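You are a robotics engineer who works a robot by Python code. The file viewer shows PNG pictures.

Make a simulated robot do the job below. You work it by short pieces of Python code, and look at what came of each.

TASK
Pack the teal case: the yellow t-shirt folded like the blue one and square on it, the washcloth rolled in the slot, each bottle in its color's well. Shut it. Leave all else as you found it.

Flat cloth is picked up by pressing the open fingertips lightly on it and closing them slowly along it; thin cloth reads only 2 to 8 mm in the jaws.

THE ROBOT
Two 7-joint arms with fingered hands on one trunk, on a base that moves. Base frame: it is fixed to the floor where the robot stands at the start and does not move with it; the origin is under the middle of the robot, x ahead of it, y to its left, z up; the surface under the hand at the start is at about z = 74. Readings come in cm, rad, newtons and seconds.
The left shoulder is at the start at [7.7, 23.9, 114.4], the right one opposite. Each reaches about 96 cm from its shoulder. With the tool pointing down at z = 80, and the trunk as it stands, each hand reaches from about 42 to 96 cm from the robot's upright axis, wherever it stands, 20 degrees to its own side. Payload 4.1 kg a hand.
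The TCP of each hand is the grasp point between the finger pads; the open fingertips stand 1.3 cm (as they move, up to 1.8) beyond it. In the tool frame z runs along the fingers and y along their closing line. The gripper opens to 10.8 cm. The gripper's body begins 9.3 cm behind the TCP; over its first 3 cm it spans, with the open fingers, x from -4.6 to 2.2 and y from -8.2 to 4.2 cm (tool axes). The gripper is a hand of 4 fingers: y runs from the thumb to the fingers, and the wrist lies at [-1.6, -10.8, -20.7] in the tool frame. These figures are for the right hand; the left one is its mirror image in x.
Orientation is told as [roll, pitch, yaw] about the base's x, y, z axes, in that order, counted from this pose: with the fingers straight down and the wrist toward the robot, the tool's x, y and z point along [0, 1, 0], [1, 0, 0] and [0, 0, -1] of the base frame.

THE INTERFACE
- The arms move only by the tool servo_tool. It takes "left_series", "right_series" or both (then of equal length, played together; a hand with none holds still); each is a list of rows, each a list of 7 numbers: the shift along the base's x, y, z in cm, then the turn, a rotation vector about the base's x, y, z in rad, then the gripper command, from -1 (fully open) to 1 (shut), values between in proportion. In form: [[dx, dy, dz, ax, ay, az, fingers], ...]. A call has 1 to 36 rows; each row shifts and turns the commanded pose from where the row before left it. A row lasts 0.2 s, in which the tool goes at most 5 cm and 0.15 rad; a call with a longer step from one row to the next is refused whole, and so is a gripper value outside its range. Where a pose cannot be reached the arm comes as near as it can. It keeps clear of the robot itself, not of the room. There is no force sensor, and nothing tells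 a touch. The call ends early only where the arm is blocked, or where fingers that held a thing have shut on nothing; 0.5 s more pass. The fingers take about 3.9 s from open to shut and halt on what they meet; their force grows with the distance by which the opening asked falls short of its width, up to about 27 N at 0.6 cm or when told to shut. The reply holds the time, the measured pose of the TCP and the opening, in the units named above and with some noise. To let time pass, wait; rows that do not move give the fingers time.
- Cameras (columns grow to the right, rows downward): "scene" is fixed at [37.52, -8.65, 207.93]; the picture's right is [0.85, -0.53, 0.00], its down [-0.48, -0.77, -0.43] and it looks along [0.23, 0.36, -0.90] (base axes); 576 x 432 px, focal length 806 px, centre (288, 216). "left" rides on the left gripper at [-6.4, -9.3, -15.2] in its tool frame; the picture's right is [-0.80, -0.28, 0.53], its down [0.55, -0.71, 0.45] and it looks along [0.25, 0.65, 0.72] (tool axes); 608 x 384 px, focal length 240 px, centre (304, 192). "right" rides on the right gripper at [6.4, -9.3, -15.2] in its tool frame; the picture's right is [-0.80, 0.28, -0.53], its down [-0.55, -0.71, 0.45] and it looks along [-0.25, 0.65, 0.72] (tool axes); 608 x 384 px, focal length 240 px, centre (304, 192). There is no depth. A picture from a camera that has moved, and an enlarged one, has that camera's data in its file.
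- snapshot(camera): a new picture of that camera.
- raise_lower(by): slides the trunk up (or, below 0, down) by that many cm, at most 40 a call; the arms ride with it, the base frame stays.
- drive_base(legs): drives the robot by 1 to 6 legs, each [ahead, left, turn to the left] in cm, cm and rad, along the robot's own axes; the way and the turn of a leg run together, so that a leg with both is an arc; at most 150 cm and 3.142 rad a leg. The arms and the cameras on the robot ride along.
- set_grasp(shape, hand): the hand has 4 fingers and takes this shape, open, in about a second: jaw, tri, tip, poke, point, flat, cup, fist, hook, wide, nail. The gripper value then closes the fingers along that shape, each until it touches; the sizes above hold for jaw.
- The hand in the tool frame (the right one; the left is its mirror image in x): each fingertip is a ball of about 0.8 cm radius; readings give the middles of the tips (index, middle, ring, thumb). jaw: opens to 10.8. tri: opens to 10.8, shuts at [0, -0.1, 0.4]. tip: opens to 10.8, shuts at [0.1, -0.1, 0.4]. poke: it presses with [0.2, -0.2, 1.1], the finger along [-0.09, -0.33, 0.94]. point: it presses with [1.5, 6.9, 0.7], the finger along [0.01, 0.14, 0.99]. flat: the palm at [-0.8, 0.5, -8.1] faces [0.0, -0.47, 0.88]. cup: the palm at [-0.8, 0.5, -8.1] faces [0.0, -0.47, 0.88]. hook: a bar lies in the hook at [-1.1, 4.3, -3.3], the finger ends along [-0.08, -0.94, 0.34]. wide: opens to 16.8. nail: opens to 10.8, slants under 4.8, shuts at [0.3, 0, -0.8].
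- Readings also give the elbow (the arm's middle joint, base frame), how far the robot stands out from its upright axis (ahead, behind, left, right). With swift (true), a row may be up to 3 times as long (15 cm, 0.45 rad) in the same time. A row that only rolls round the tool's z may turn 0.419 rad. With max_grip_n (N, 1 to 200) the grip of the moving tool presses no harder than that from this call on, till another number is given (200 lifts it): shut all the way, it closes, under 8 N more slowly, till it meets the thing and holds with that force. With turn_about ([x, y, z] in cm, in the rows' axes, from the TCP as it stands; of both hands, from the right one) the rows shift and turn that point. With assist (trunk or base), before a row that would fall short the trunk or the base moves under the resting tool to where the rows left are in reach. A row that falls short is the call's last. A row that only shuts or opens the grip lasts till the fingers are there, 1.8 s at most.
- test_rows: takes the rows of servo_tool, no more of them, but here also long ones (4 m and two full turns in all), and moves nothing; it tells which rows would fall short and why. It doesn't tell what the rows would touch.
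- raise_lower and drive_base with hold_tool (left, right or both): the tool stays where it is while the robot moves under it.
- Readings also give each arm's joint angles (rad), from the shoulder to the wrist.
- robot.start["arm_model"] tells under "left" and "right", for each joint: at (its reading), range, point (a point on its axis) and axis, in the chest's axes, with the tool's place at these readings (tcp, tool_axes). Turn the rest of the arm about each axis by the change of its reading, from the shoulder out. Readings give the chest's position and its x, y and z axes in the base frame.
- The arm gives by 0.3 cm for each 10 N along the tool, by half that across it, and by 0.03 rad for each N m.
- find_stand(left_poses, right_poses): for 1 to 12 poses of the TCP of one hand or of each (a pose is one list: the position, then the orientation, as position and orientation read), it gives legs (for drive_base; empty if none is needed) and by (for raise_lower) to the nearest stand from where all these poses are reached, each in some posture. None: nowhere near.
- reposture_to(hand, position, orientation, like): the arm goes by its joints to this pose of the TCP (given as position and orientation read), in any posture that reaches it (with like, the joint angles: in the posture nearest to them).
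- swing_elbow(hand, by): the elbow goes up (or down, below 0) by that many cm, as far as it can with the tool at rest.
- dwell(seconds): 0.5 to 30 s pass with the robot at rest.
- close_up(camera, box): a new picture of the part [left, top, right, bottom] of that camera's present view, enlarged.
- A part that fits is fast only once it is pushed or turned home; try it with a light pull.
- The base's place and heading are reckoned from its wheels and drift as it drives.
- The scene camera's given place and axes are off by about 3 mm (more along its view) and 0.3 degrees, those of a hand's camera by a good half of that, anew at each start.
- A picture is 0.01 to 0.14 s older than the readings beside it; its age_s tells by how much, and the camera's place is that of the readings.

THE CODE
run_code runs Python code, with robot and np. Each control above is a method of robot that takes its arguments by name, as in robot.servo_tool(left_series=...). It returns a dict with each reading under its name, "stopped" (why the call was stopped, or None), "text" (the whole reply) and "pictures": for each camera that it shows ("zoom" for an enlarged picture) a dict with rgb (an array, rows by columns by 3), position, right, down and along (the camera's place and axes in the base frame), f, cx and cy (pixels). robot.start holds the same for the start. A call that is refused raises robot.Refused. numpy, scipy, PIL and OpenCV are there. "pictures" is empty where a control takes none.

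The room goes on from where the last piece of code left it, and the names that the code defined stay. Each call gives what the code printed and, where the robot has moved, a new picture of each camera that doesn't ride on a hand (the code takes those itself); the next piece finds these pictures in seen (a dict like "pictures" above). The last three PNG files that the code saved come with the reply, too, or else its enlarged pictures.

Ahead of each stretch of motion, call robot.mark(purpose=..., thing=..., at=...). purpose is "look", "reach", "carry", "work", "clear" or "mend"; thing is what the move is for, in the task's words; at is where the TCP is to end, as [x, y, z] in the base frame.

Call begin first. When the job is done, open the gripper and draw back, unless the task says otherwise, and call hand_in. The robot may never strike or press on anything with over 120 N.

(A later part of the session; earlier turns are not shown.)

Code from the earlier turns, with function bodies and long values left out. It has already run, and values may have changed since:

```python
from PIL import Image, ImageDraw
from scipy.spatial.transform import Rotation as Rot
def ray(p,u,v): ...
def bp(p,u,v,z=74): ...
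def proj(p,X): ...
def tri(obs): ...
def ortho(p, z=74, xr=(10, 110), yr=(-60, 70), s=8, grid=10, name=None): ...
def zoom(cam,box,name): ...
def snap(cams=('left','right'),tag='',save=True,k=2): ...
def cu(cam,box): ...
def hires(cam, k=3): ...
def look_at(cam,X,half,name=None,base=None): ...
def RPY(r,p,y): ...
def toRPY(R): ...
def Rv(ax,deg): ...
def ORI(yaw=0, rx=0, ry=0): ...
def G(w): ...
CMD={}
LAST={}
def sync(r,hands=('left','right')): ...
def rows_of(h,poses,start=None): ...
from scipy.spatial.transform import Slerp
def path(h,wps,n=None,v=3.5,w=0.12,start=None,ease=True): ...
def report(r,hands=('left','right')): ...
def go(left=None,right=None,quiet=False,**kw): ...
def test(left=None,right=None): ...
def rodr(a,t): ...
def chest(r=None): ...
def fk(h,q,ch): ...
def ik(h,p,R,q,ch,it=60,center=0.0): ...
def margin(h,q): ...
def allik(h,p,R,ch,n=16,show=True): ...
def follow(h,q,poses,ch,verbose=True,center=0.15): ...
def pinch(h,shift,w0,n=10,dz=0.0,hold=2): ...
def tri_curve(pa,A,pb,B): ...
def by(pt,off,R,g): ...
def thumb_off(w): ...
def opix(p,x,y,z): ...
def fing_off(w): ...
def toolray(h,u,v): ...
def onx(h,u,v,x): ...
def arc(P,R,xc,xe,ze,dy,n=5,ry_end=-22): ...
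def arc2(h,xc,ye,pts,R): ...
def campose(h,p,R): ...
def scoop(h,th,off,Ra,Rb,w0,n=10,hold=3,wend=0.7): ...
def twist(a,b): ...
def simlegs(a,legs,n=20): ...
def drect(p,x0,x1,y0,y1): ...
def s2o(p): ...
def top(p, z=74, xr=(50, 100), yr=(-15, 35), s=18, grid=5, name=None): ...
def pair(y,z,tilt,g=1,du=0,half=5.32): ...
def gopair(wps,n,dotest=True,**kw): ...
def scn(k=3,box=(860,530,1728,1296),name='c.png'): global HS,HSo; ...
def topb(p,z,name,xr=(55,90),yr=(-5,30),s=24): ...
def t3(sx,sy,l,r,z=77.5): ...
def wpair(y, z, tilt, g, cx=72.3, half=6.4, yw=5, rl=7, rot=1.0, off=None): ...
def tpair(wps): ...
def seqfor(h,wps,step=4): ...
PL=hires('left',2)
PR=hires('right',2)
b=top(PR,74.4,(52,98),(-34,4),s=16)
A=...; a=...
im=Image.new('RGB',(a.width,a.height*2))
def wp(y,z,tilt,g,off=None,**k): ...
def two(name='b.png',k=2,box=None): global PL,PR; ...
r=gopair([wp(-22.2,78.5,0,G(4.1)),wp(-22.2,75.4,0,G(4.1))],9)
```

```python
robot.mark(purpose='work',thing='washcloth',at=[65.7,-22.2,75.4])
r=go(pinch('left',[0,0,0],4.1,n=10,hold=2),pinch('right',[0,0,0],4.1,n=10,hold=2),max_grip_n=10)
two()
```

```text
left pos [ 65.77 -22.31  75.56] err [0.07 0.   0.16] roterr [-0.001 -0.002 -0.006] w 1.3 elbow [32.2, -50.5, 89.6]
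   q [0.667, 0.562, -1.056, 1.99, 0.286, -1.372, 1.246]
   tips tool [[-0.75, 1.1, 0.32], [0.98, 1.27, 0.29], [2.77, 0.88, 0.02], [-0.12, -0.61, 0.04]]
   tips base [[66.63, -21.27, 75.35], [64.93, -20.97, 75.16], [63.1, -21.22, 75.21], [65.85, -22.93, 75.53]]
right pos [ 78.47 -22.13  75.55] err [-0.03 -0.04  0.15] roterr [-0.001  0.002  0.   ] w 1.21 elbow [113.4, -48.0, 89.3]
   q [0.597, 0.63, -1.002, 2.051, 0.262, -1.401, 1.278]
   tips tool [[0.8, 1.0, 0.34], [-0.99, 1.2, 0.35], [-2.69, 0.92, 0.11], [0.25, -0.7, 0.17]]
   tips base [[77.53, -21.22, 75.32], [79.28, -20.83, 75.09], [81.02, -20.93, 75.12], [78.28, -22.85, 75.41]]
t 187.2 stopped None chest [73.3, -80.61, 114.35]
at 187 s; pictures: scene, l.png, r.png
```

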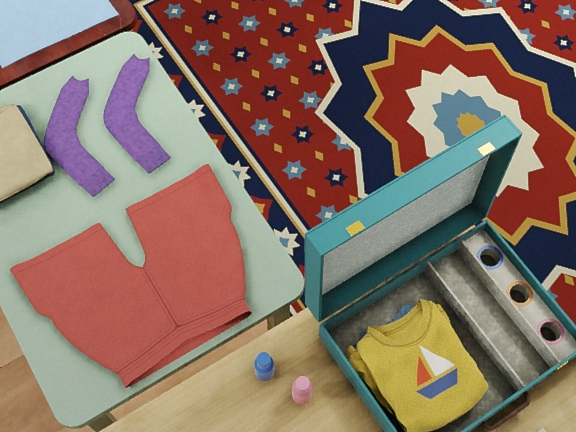

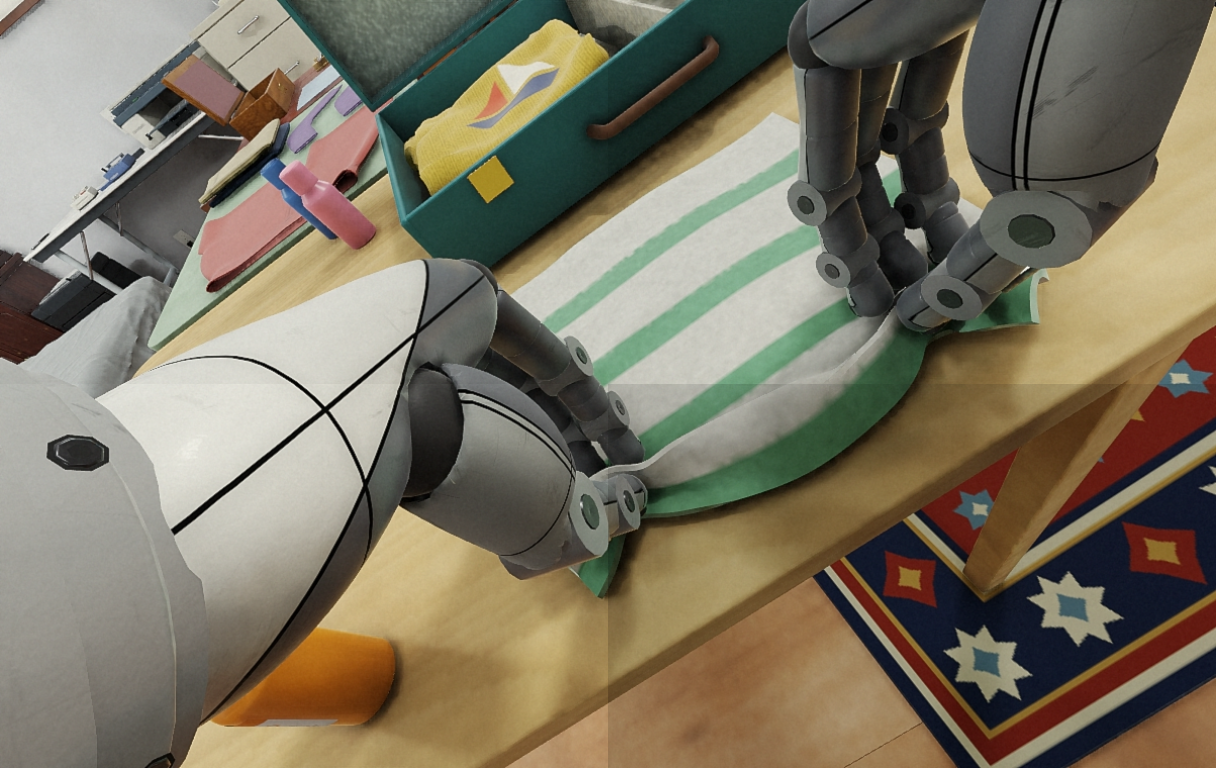

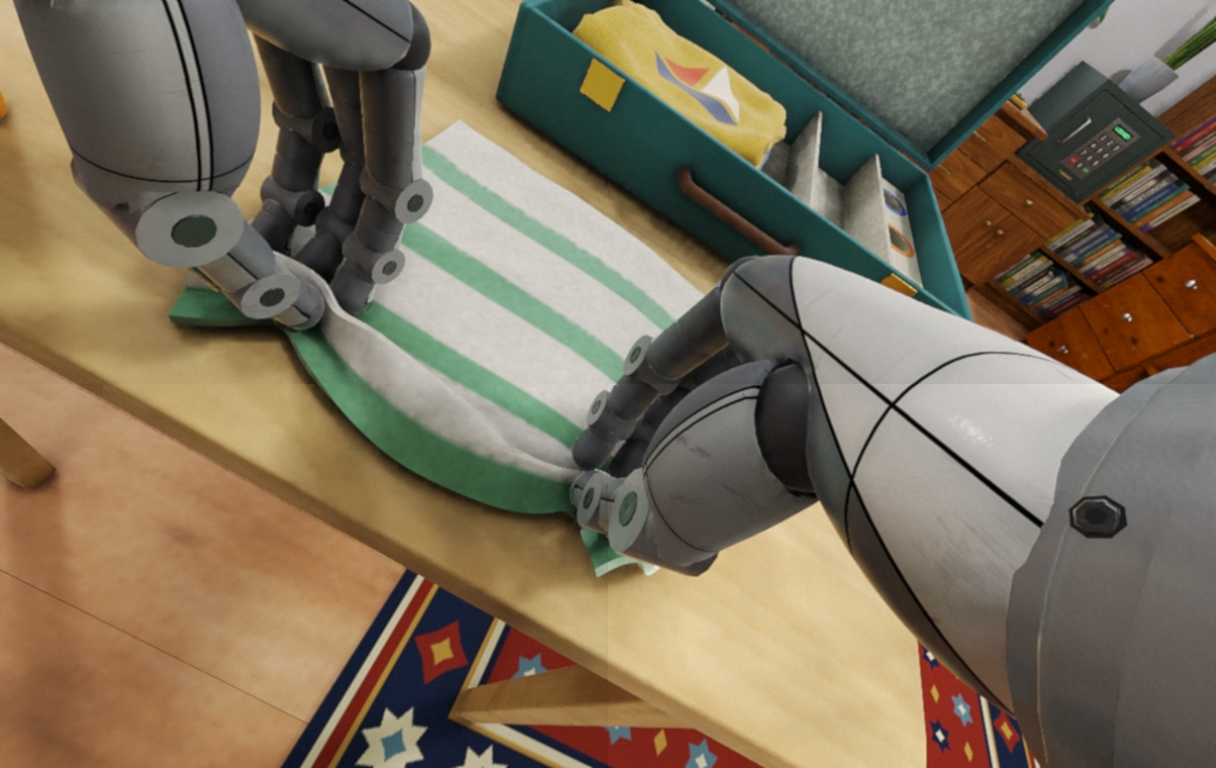

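```python
robot.mark(purpose='work',thing='washcloth',at=[65.4,-29.8,91])
r=gopair([wp(-22.6,79,0,1,half=6.6),wp(-26,86,0,1,half=6.7),wp(-29.8,91,0,1,half=6.7)],12)
two()
```

```text
!! clock: 191.0
left_position: [65.38, -30.26, 91.27]
left_orientation: [-0.122, -0.007, 1.496]
left_gripper_width: 0.58
left_shape: jaw
left_fingertips: [[-0.93, 1.03, 0.36], [1.0, 1.01, 0.4], [2.82, 0.53, -0.04], [-0.08, -0.71, 0.18]]
left_joint angles: [0.806, 0.599, -0.902, 2.435, 0.522, -1.85, 1.368]
left_elbow: [31.7, -46.6, 94.2]
right_position: [78.67, -30.0, 91.23]
right_orientation: [0.124, -0.009, 1.674]
right_gripper_width: 0.0
right_shape: jaw
right_fingertips: [[0.88, 0.43, 0.45], [-0.99, 0.44, 0.38], [-2.65, 0.44, 0.01], [0.26, -0.52, 0.29]]
right_joint angles: [0.749, 0.649, -0.86, 2.491, 0.499, -1.899, 1.405]
right_elbow: [112.7, -43.5, 93.6]
left joints allow a turn about the tool's z of: [4.538, -1.222]
right joints allow a turn about the tool's z of: [1.047, -4.712]
trunk travel left (down, up): [-64.9, 29.1]
robot x, y, heading: [73.41, -81.09, 1.629]
stands out: [57.0, 29.0, 47.0, 49.0]
chest position: [73.3, -80.58, 114.22]
chest axes: [[-0.0607, 0.9981, -0.0036], [-0.9982, -0.0607, 0.0001], [-0.0001, 0.0036, 1.0]]
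stopped in row 12 (right hand): the held thing left the tool; the commanded pose is now the measured one
left pos [ 65.38 -30.26  91.27] err [-0.02 -0.34  0.27] roterr [-0.004 -0.    -0.006] w 0.58 elbow [31.7, -46.6, 94.2]
   q [0.806, 0.599, -0.902, 2.435, 0.522, -1.85, 1.368]
   tips tool [[-0.93, 1.03, 0.36], [1.0, 1.01, 0.4], [2.82, 0.53, -0.04], [-0.08, -0.71, 0.18]]
   tips base [[66.42, -29.3, 91.03], [64.51, -29.18, 90.76], [62.62, -29.52, 90.97], [65.43, -30.97, 91.1]]
right pos [ 78.67 -30.    91.23] err [-0.13 -0.32  0.23] roterr [-0.002  0.002 -0.001] w 0.0 elbow [112.7, -43.5, 93.6]
   q [0.749, 0.649, -0.86, 2.491, 0.499, -1.899, 1.405]
   tips tool [[0.88, 0.43, 0.45], [-0.99, 0.44, 0.38], [-2.65, 0.44, 0.01], [0.26, -0.52, 0.29]]
   tips base [[77.7, -29.66, 90.9], [79.55, -29.46, 90.73], [81.24, -29.29, 90.9], [78.43, -30.55, 90.97]]
t 191.0 stopped stopped in row 12 (right hand): the held thing left the tool; the commanded pose is now the measured one chest [73.3, -80.58, 114.22]
at 192 s; pictures: scene, l.png, r.png
```

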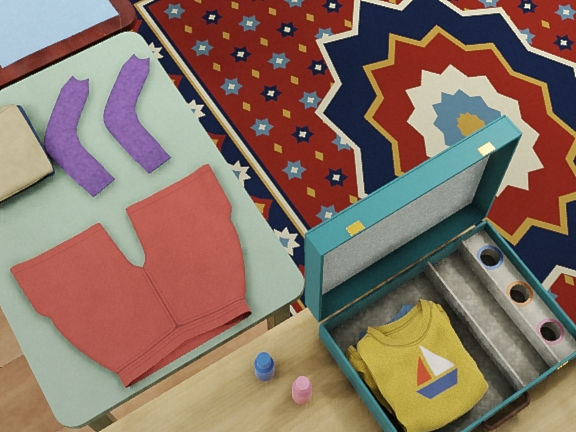

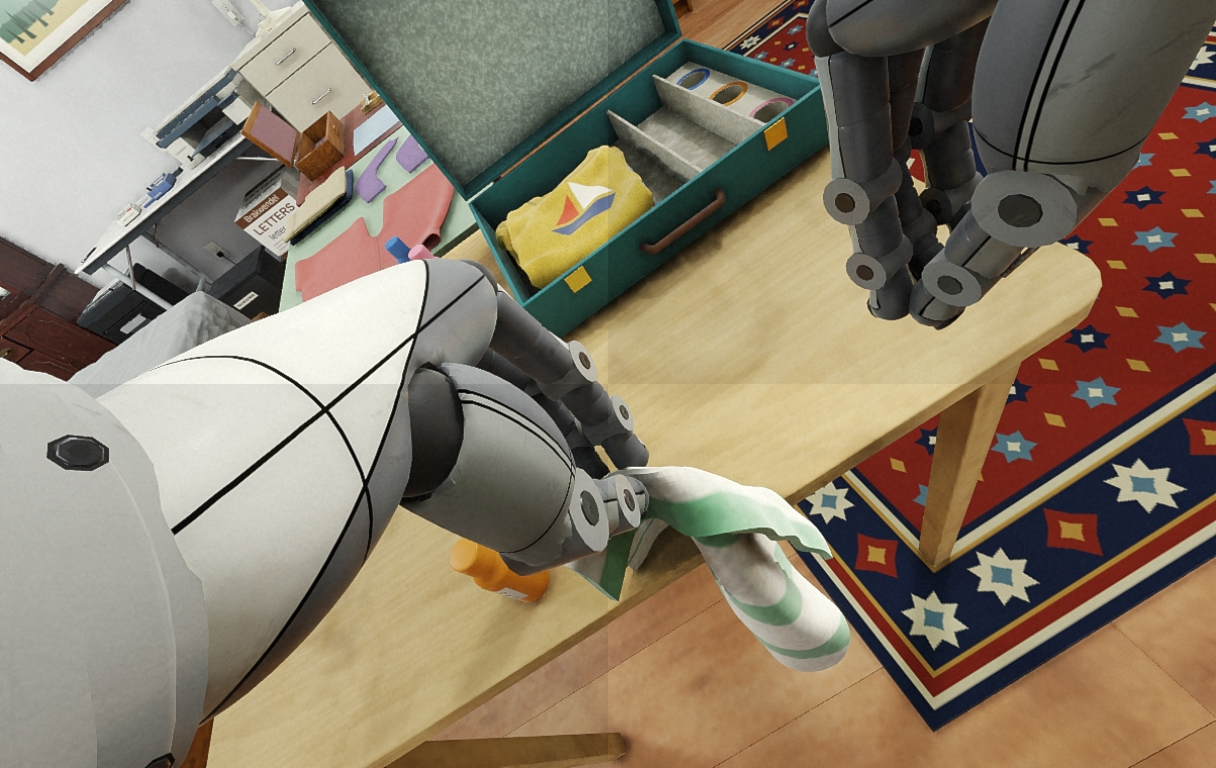

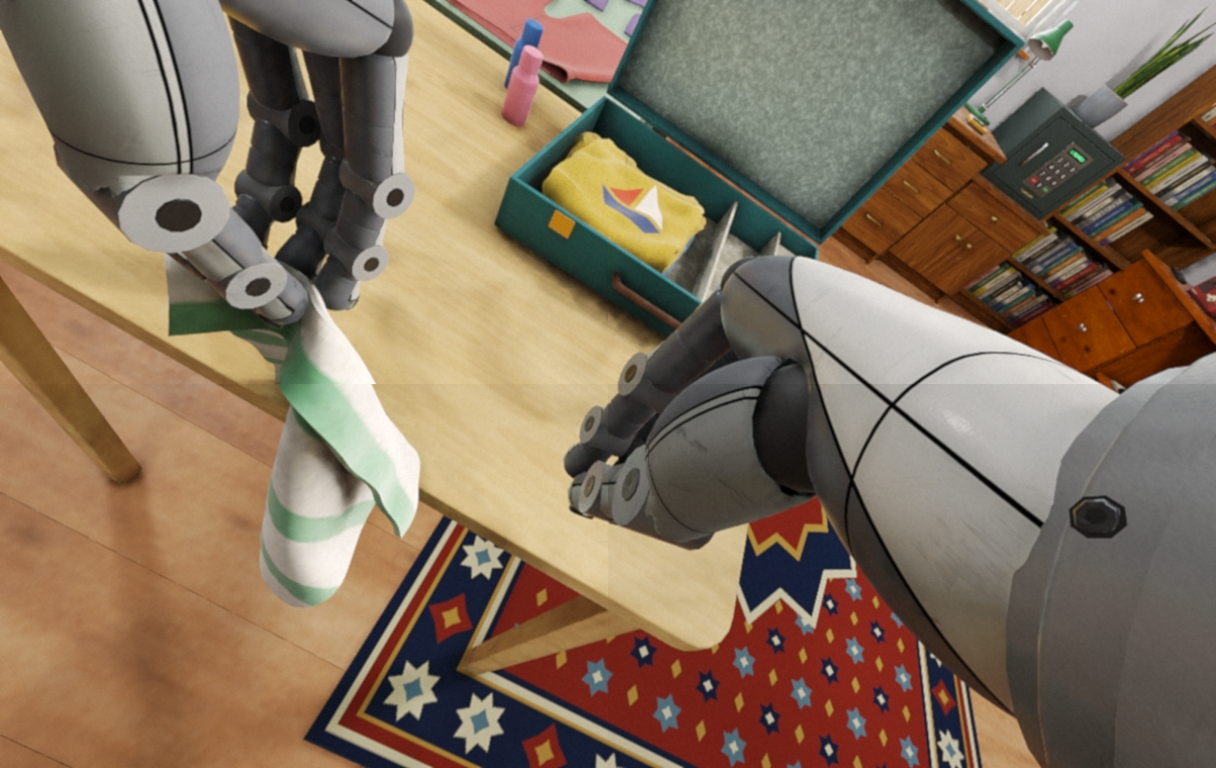

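```python
ZL=cu('left',[270,210,470,336]); ZR=cu('right',[40,115,300,310])
Image.fromarray(ZL['rgb']).resize((ZL['rgb'].shape[1]*2,ZL['rgb'].shape[0]*2),Image.LANCZOS).save('l.png')
Image.fromarray(ZR['rgb']).resize((ZR['rgb'].shape[1]*2,ZR['rgb'].shape[0]*2),Image.LANCZOS).save('r.png')
print(ZL['rgb'].shape,ZR['rgb'].shape)
print(tri([(PL,832,558),(PR,402,538)])); print(tri([(PL,617,600),(PR,170,334)]))
print(PL['position'],PR['position'])
```

```text
(384, 608, 3) (384, 608, 3)
(array([ 72.08281507, -30.74477864,  71.43750824]), [array([ -4.7, -13. ]), array([-11. ,   9.1])])
(array([ 62.86901432, -33.08210444,  88.70398849]), [array([-0.7, -1.6]), array([-1.6,  1.4])])
[ 69.24 -39.89 107.12] [ 75.07 -39.8  106.98]
at 195 s; pictures: l.png, r.png
```

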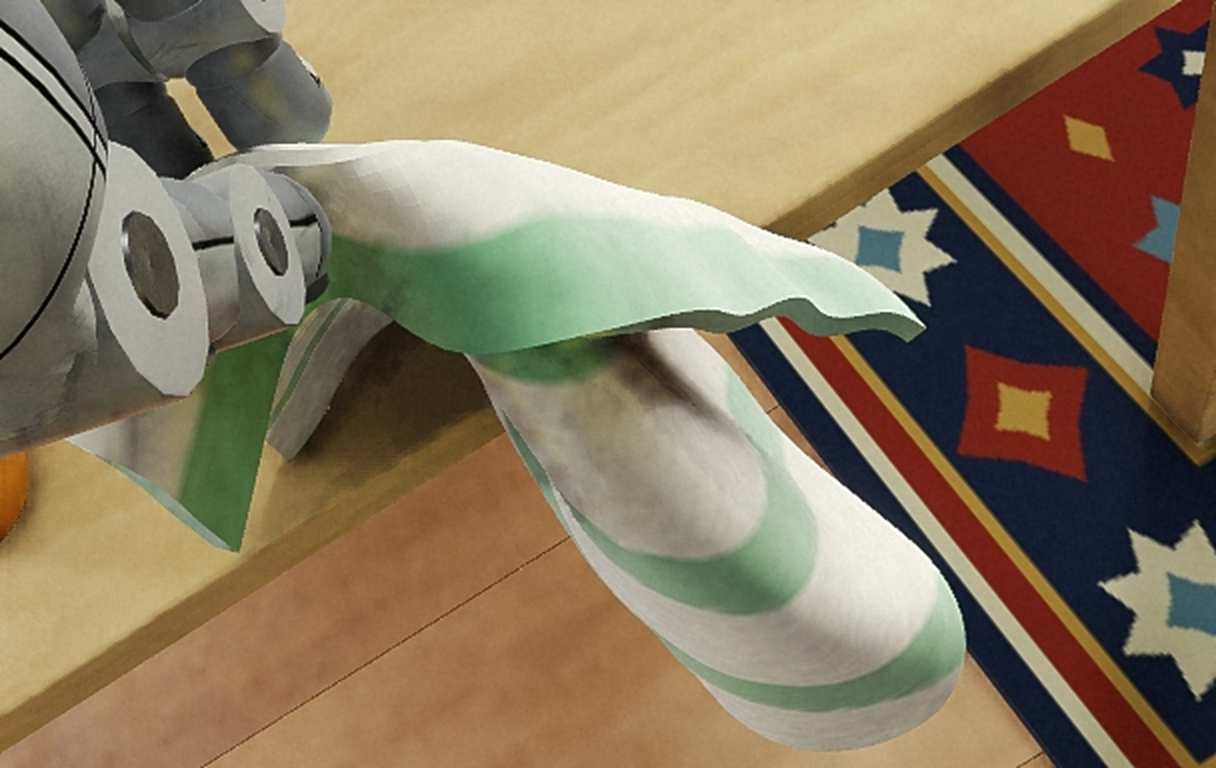

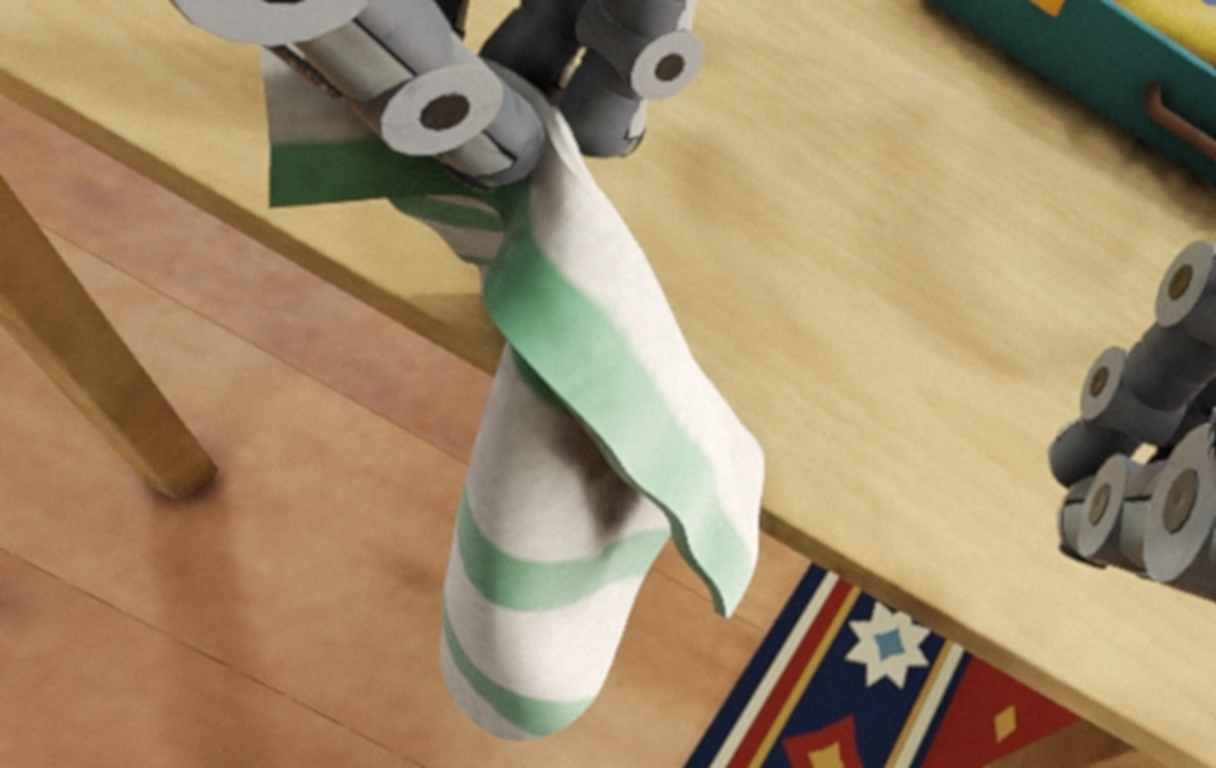

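```python
RL=CMD['left'][1]
Lw=[(np.array([65.3,-28.5,96.5]),Rv('x',8)@RL,1.),(np.array([65.,-17,100.]),Rv('x',10)@RL,1.)]
Rr=Rv('y',50)@ORI(91)
Rw=[(np.array([80.5,-27,91.]),Rv('y',18)@ORI(94),G(2)),(np.array([82.,-18,90.]),Rr,G(5))]
Lp=path('left',Lw,n=12); Rp=path('right',Rw,n=12)
t=test(Lp,Rp)
```

```text
every row is in reach
left fingertips at the last pose, as now bent (base frame): [[66.0, -16.0, 99.9], [64.1, -15.8, 99.7], [62.2, -16.2, 99.8], [65.0, -17.6, 99.7]]
right fingertips at the last pose, as now bent (base frame): [[81.1, -17.5, 90.4], [82.4, -17.6, 89.0], [83.7, -17.6, 87.9], [81.7, -18.6, 89.8]]
at 197 s; pictures: scene
```

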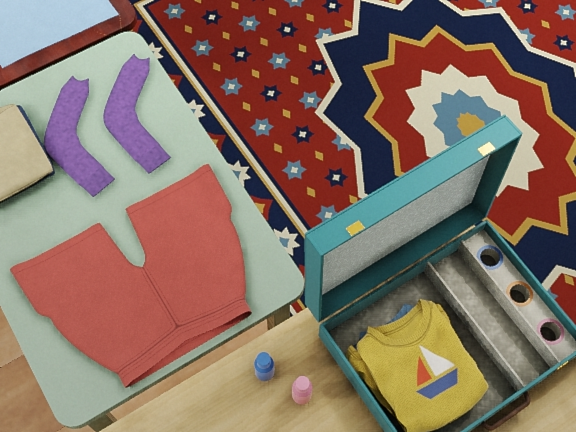

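```python
robot.mark(purpose='mend',thing='washcloth',at=[65,-17,100])
r=go(Lp,Rp,max_grip_n=14)
import time; time.sleep(2.0)
two()
```

```text
left pos [ 65.01 -16.93  99.99] err [ 0.01  0.07 -0.01] roterr [ 0.002 -0.003 -0.003] w 0.34 elbow [32.8, -42.0, 100.6]
   q [1.004, 0.609, -0.794, 2.136, 0.553, -1.655, 1.192]
   tips tool [[-0.76, 1.0, 0.4], [1.0, 1.01, 0.4], [2.87, 0.42, -0.02], [-0.09, -0.68, 0.24]]
   tips base [[65.89, -15.96, 99.86], [64.15, -15.77, 99.67], [62.2, -16.24, 99.77], [65.08, -17.56, 99.64]]
right pos [ 82.05 -18.    89.99] err [ 0.05  0.   -0.01] roterr [ 0.001 -0.002 -0.002] w 4.73 elbow [117.4, -54.0, 87.3]
   q [0.391, 0.672, -0.398, 2.149, 0.764, -1.035, 1.229]
   tips tool [[0.91, 3.33, 0.37], [-0.91, 3.2, 0.33], [-2.84, 3.27, 0.11], [-0.32, -3.28, 0.32]]
   tips base [[81.15, -14.68, 90.49], [82.35, -14.78, 89.13], [83.76, -14.68, 87.79], [82.04, -21.27, 89.49]]
t 200.4 stopped None chest [73.33, -80.53, 114.14]
at 203 s; pictures: scene, l.png, r.png
```

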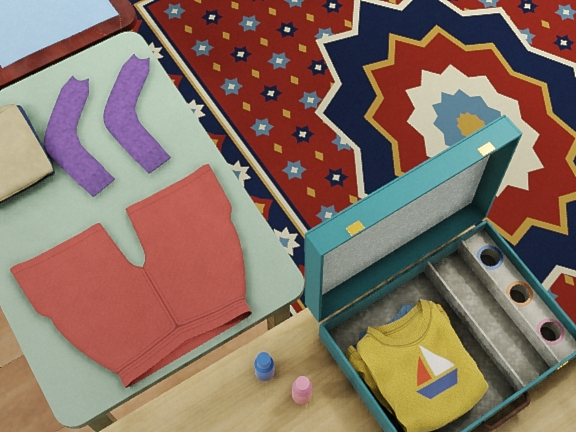

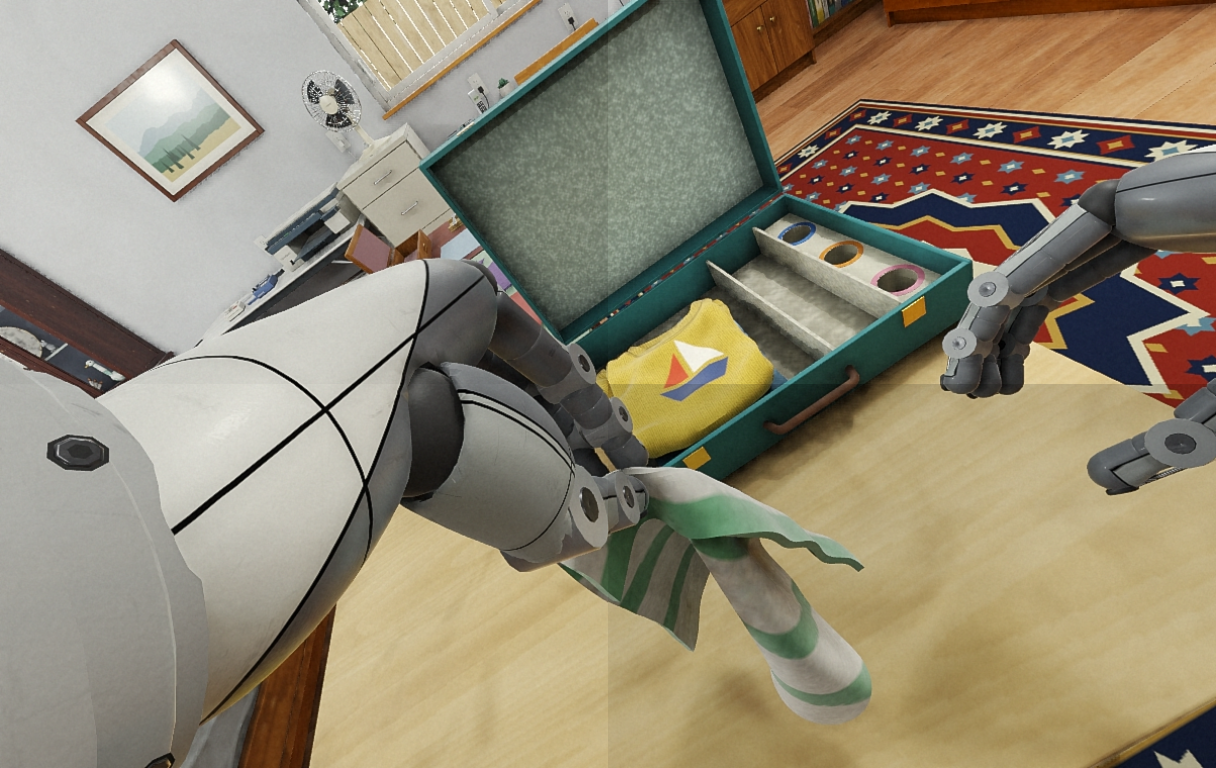

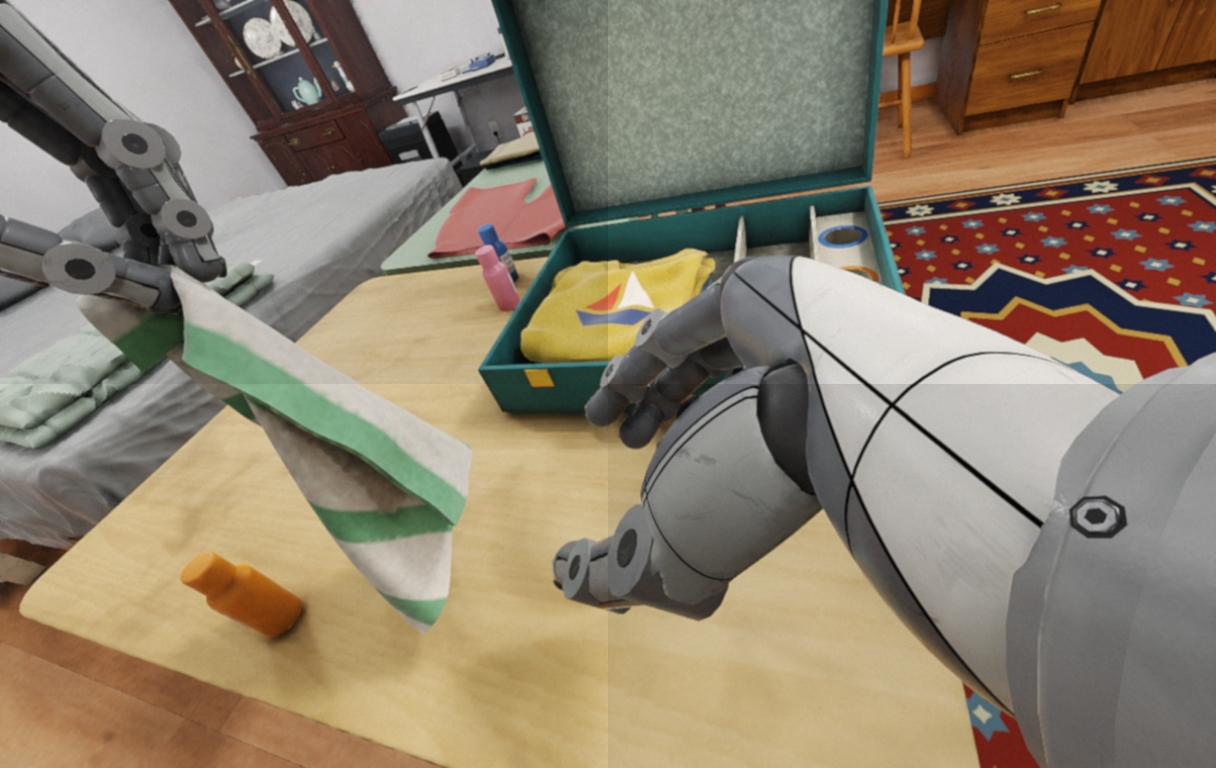

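```python
time.sleep(1.0)
ZL=cu('left',[270,215,490,354]); ZR=cu('right',[40,125,330,320])
PL0,PR0=PL,PR
def sv(Z,name,k=2): Image.fromarray(Z['rgb']).resize((Z['rgb'].shape[1]*k,Z['rgb'].shape[0]*k),Image.LANCZOS).save(name)
sv(ZL,'l.png'); sv(ZR,'r.png')
```

```text
at 205 s; pictures: l.png, r.png
```

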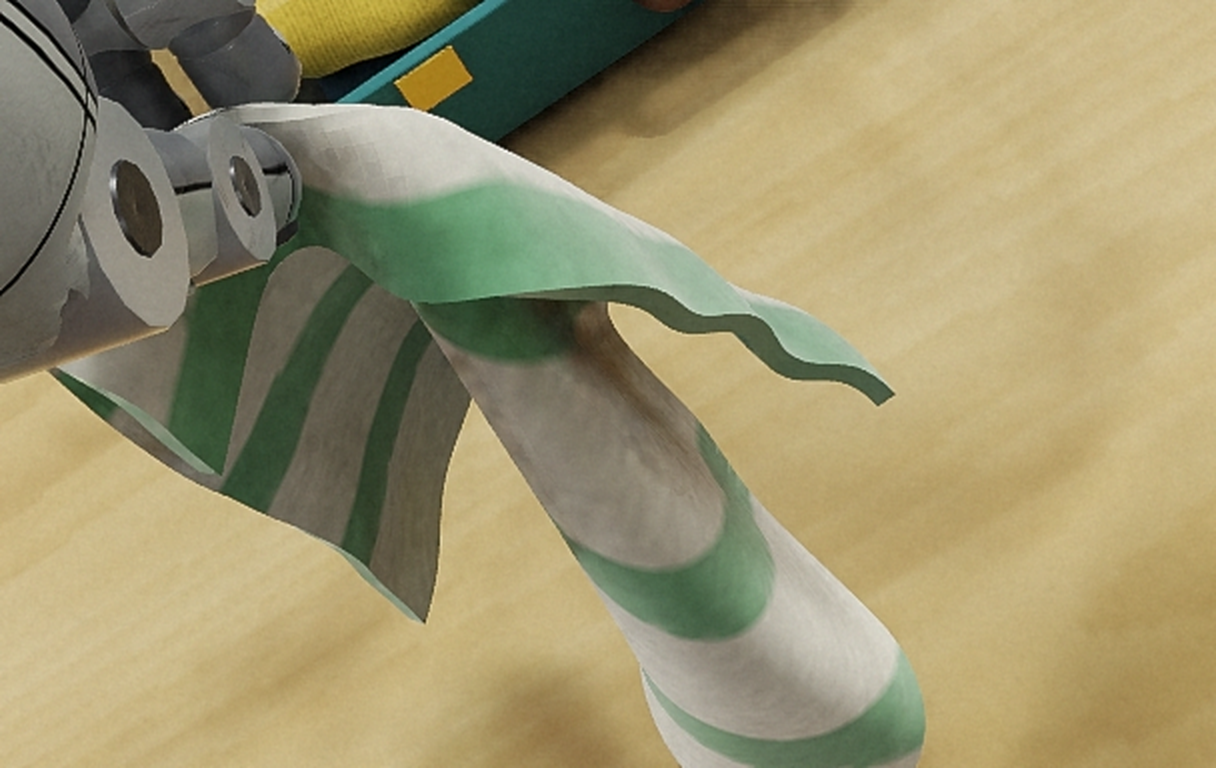

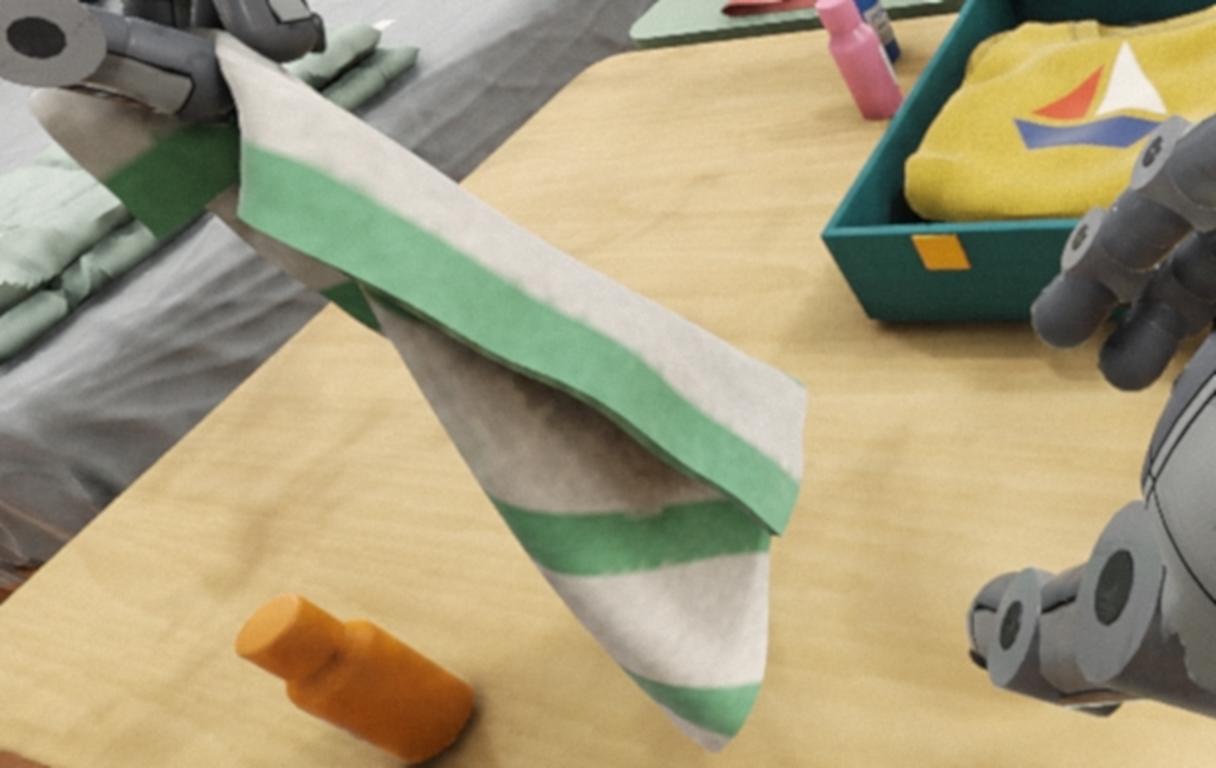

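```python
print(tri([(ZL,894/2,396/2),(ZR,781/2,534/2)]))
print('hem edge')
A=np.array([(425,302),(520,294),(600,286),(660,290),(750,315),(810,360),(894,396)])/2
B=np.array([(240,216),(340,268),(450,322),(570,385),(680,460),(781,534)])/2
E=tri_curve(ZL,A,ZR,B)
print('stripe inner edge')
A=np.array([(400,203),(500,181),(570,208),(640,238)])/2
B=np.array([(246,143),(340,185),(500,280),(630,350),(700,415),(798,483)])/2
E2=tri_curve(ZL,A,ZR,B)
print('ridge')
A=np.array([(330,103),(410,108),(500,147),(600,200)])/2
B=np.array([(222,35),(400,142),(600,265),(805,385)])/2
E3=tri_curve(ZL,A,ZR,B)
print(ZL['position'],ZR['position'])
c=tri([(ZL,894/2,396/2),(ZR,781/2,534/2)])[0]
for d in np.arange(14,34,2):
    X=ZR['position']+d*ray(ZR,805/2,385/2); print(d,np.round(X,1),np.round(proj(ZL,X)*2),round(np.linalg.norm(X-c),1),round(np.linalg.norm(X-CMD['left'][0]),1))
```

```text
(array([ 72.01522169, -18.09531957,  84.71527656]), [array([-1.3, -2.2]), array([-0.6,  1.6])])
hem edge
[212.5 151. ] [ 66.4 -19.1  97.4] 6.0
[260. 147.] [ 67.5 -19.4  96.9] 0.2
[300. 143.] [ 68.5 -19.4  96. ] 0.2
[330. 145.] [ 69.2 -19.1  94.6] 0.2
[375.  157.5] [ 70.3 -18.5  91.1] 0.2
[405. 180.] [ 70.9 -18.   87.6] 0.2
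[447. 198.] [ 72.  -18.1  84.7] 5.7
stripe inner edge
[200.  101.5] [ 66.8 -18.3  98.5] 1.3
[250.   90.5] [ 68.1 -18.5  98.1] 0.2
[285. 104.] [ 68.7 -17.9  95.7] 0.2
[320. 119.] [ 69.4 -17.3  92.8] 0.2
ridge
[165.   51.5] [ 66.7 -16.8  99.3] 0.3
[205.  54.] [ 67.6 -16.7  98.2] 0.2
[250.   73.5] [ 68.3 -16.1  95.3] 0.2
[300. 100.] [ 69.3 -14.7  90.4] 0.1
[ 68.83 -29.21 113.89] [ 89.51 -27.41 104.54]
14 [ 80.7 -21.   95.7] [1540. -105.] 14.3 16.8
16 [ 79.5 -20.1  94.5] [1367.  -37.] 12.4 15.8
18 [ 78.2 -19.1  93.2] [1223.   20.] 10.6 15.0
20 [ 77.  -18.2  91.9] [1101.   69.] 8.8 14.5
22 [ 75.7 -17.3  90.7] [997. 110.] 7.1 14.2
24 [ 74.5 -16.4  89.4] [906. 146.] 5.6 14.2
26 [ 73.2 -15.5  88.2] [827. 177.] 4.5 14.5
28 [ 72.  -14.6  86.9] [757. 205.] 4.2 15.0
30 [ 70.7 -13.6  85.6] [695. 230.] 4.7 15.8
32 [ 69.5 -12.7  84.4] [639. 252.] 6.0 16.8
at 205 s; pictures: none, as the robot has not moved
```

```python
def frame(x,z):
    x=np.array(x,float); x/=np.linalg.norm(x); z=np.array(z,float); z-=x*(x@z); z/=np.linalg.norm(z); return np.c_[x,np.cross(z,x),z]
Rg=frame([-0.42,-0.12,0.9],[-0.6,-0.8,0]); rid=np.array([70.1,-14.4,88.6])
pg=rid+1.3*Rg[:,2]-0.4*Rg[:,1]; pre=pg-4.3*Rg[:,2]
print(Rg,pg,pre)
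Rm=Slerp([0,1],Rot.from_matrix([CMD['right'][1],Rg]))(0.65).as_matrix()
Rp=path('right',[(np.array([77.,-12,89.7]),Rm,G(5.5)),(pre,Rg,G(5.5))],n=13)
t=test(None,Rp+[(pg,Rg,G(5.5))])
follow('right',LAST['r']['right_joint angles'],Rp[::3]+[(pg,Rg,0)],chest());
```

```text
[[-0.4198321  -0.76765519 -0.48419678]
 [-0.11995203  0.57574139 -0.80878512]
 [ 0.89964022 -0.28147357 -0.33379651]] [ 69.77760626 -15.68171721  88.27865396] [ 71.85965242 -12.20394121  89.71397897]
every row is in reach
right fingertips at the last pose, as now bent (base frame): [[66.7, -14.2, 88.0], [67.5, -14.1, 86.4], [68.4, -13.5, 84.8], [72.3, -17.8, 88.8]]
[ 81.8 -17.2  90. ] [ 0.44  0.7  -0.42  2.09  0.86 -1.    1.19] m 0.42 e 0.0 0.00 elb [118. -52.  89.] wr [ 99. -27. 102.]
[ 80.5 -14.3  89.8] [ 0.62  0.76 -0.49  1.86  1.28 -0.95  0.94] m 0.66 e 0.0 0.00 elb [118. -47.  93.] wr [100. -19. 102.]
[ 78.1 -12.2  89.7] [ 0.81  0.68 -0.53  1.51  1.68 -1.11  0.6 ] m 0.90 e 0.0 0.00 elb [114. -42.  97.] wr [ 99. -11. 101.]
[ 74.9 -12.   89.7] [ 0.97  0.53 -0.53  1.14  1.86 -1.36  0.35] m 0.65 e 0.0 0.00 elb [107. -37.  99.] wr [ 95.  -5. 100.]
[ 71.9 -12.2  89.7] [ 1.13  0.37 -0.52  0.75  1.9  -1.56  0.16] m 0.44 e 0.0 0.00 elb [ 99. -35. 102.] wr [91. -2. 98.]
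[ 69.8 -15.7  88.3] [ 1.    0.4  -0.54  1.04  1.9  -1.46  0.3 ] m 0.54 e 0.0 0.00 elb [102. -37.  98.] wr [89. -5. 97.]
at 205 s; pictures: scene
```

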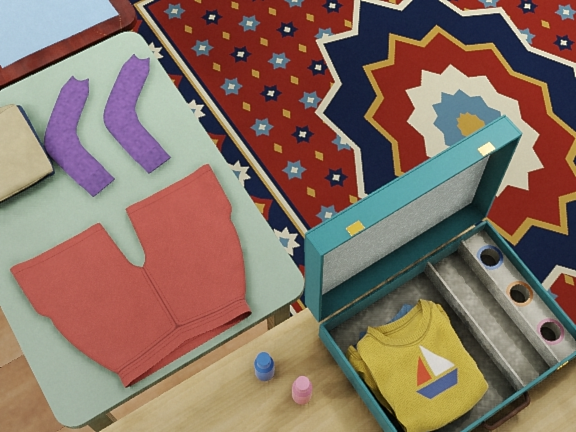

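```python
robot.mark(purpose='mend',thing='washcloth',at=[float(v) for v in pg])
r=go(None,Rp)
two()
```

```text
right pos [ 71.91 -12.2   89.68] err [ 0.05  0.   -0.03] roterr [ 0.002  0.002 -0.001] w 5.4 elbow [99.9, -35.1, 101.1]
   q [1.089, 0.37, -0.452, 0.822, 1.852, -1.58, 0.201]
   tips tool [[0.82, 3.52, 0.39], [-0.96, 3.54, 0.43], [-2.76, 3.61, 0.02], [-0.2, -3.51, 0.29]]
   tips base [[68.68, -10.58, 89.3], [69.39, -10.39, 87.68], [70.28, -9.8, 86.18], [74.55, -14.44, 90.38]]
t 209.2 stopped None chest [73.26, -80.41, 114.14]
at 210 s; pictures: scene, l.png, r.png
```

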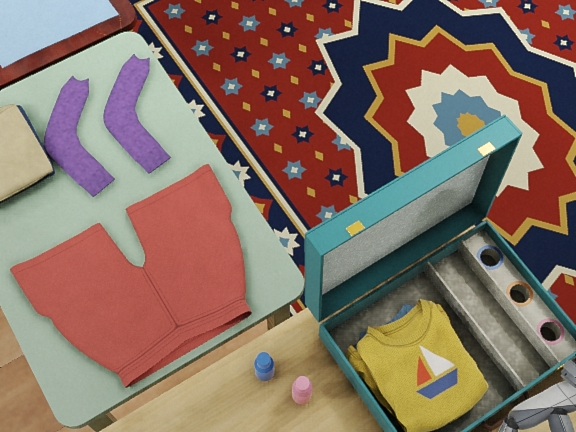

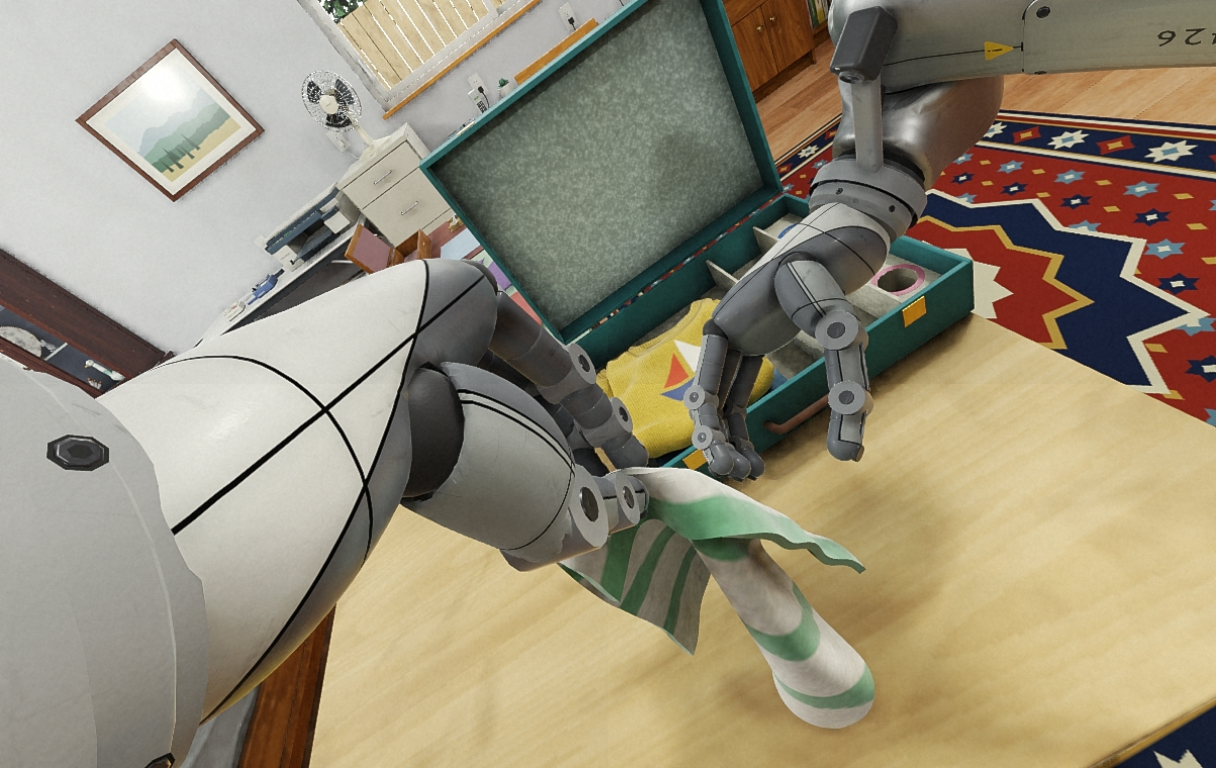

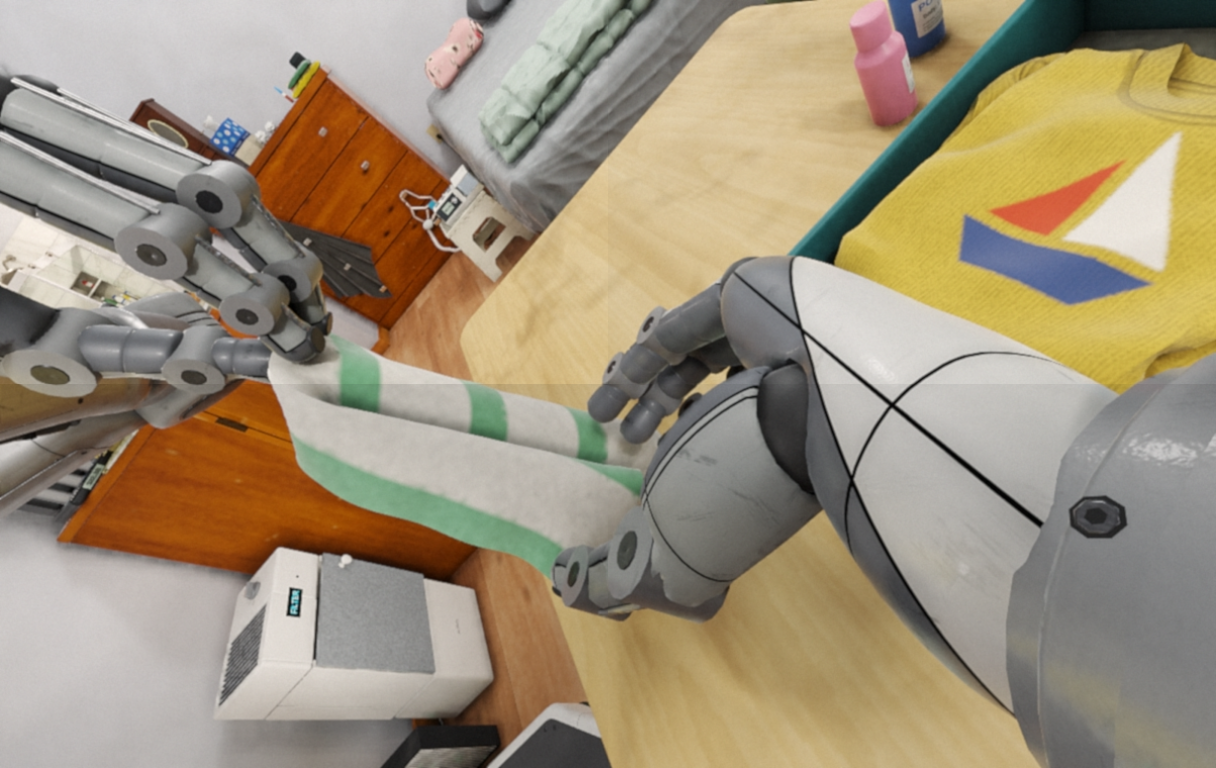

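```python
pg2=pg+0.2*Rg[:,2]
Rp=path('right',[(pg2,Rg,G(4.6))],n=4)
Rp+=[(pg2,Rg,G(4.6*(1-i/8))) for i in range(1,9)]+[(pg2,Rg,1.)]
r=go(None,Rp,max_grip_n=14)
two()
```

```text
right pos [ 69.66 -15.79  88.22] err [-0.02  0.05  0.01] roterr [0.002 0.002 0.001] w 1.13 elbow [102.2, -37.2, 97.31]
   q [0.972, 0.398, -0.497, 1.084, 1.855, -1.48, 0.323]
   tips tool [[0.76, 1.11, 0.42], [-0.97, 1.3, 0.3], [-2.74, 0.9, 0.14], [0.15, -0.58, 0.08]]
   tips base [[68.29, -15.58, 88.45], [68.92, -15.17, 86.88], [70.05, -15.05, 85.46], [70.0, -16.21, 88.49]]
t 214.8 stopped None chest [73.26, -80.42, 114.17]
at 216 s; pictures: scene, l.png, r.png
```

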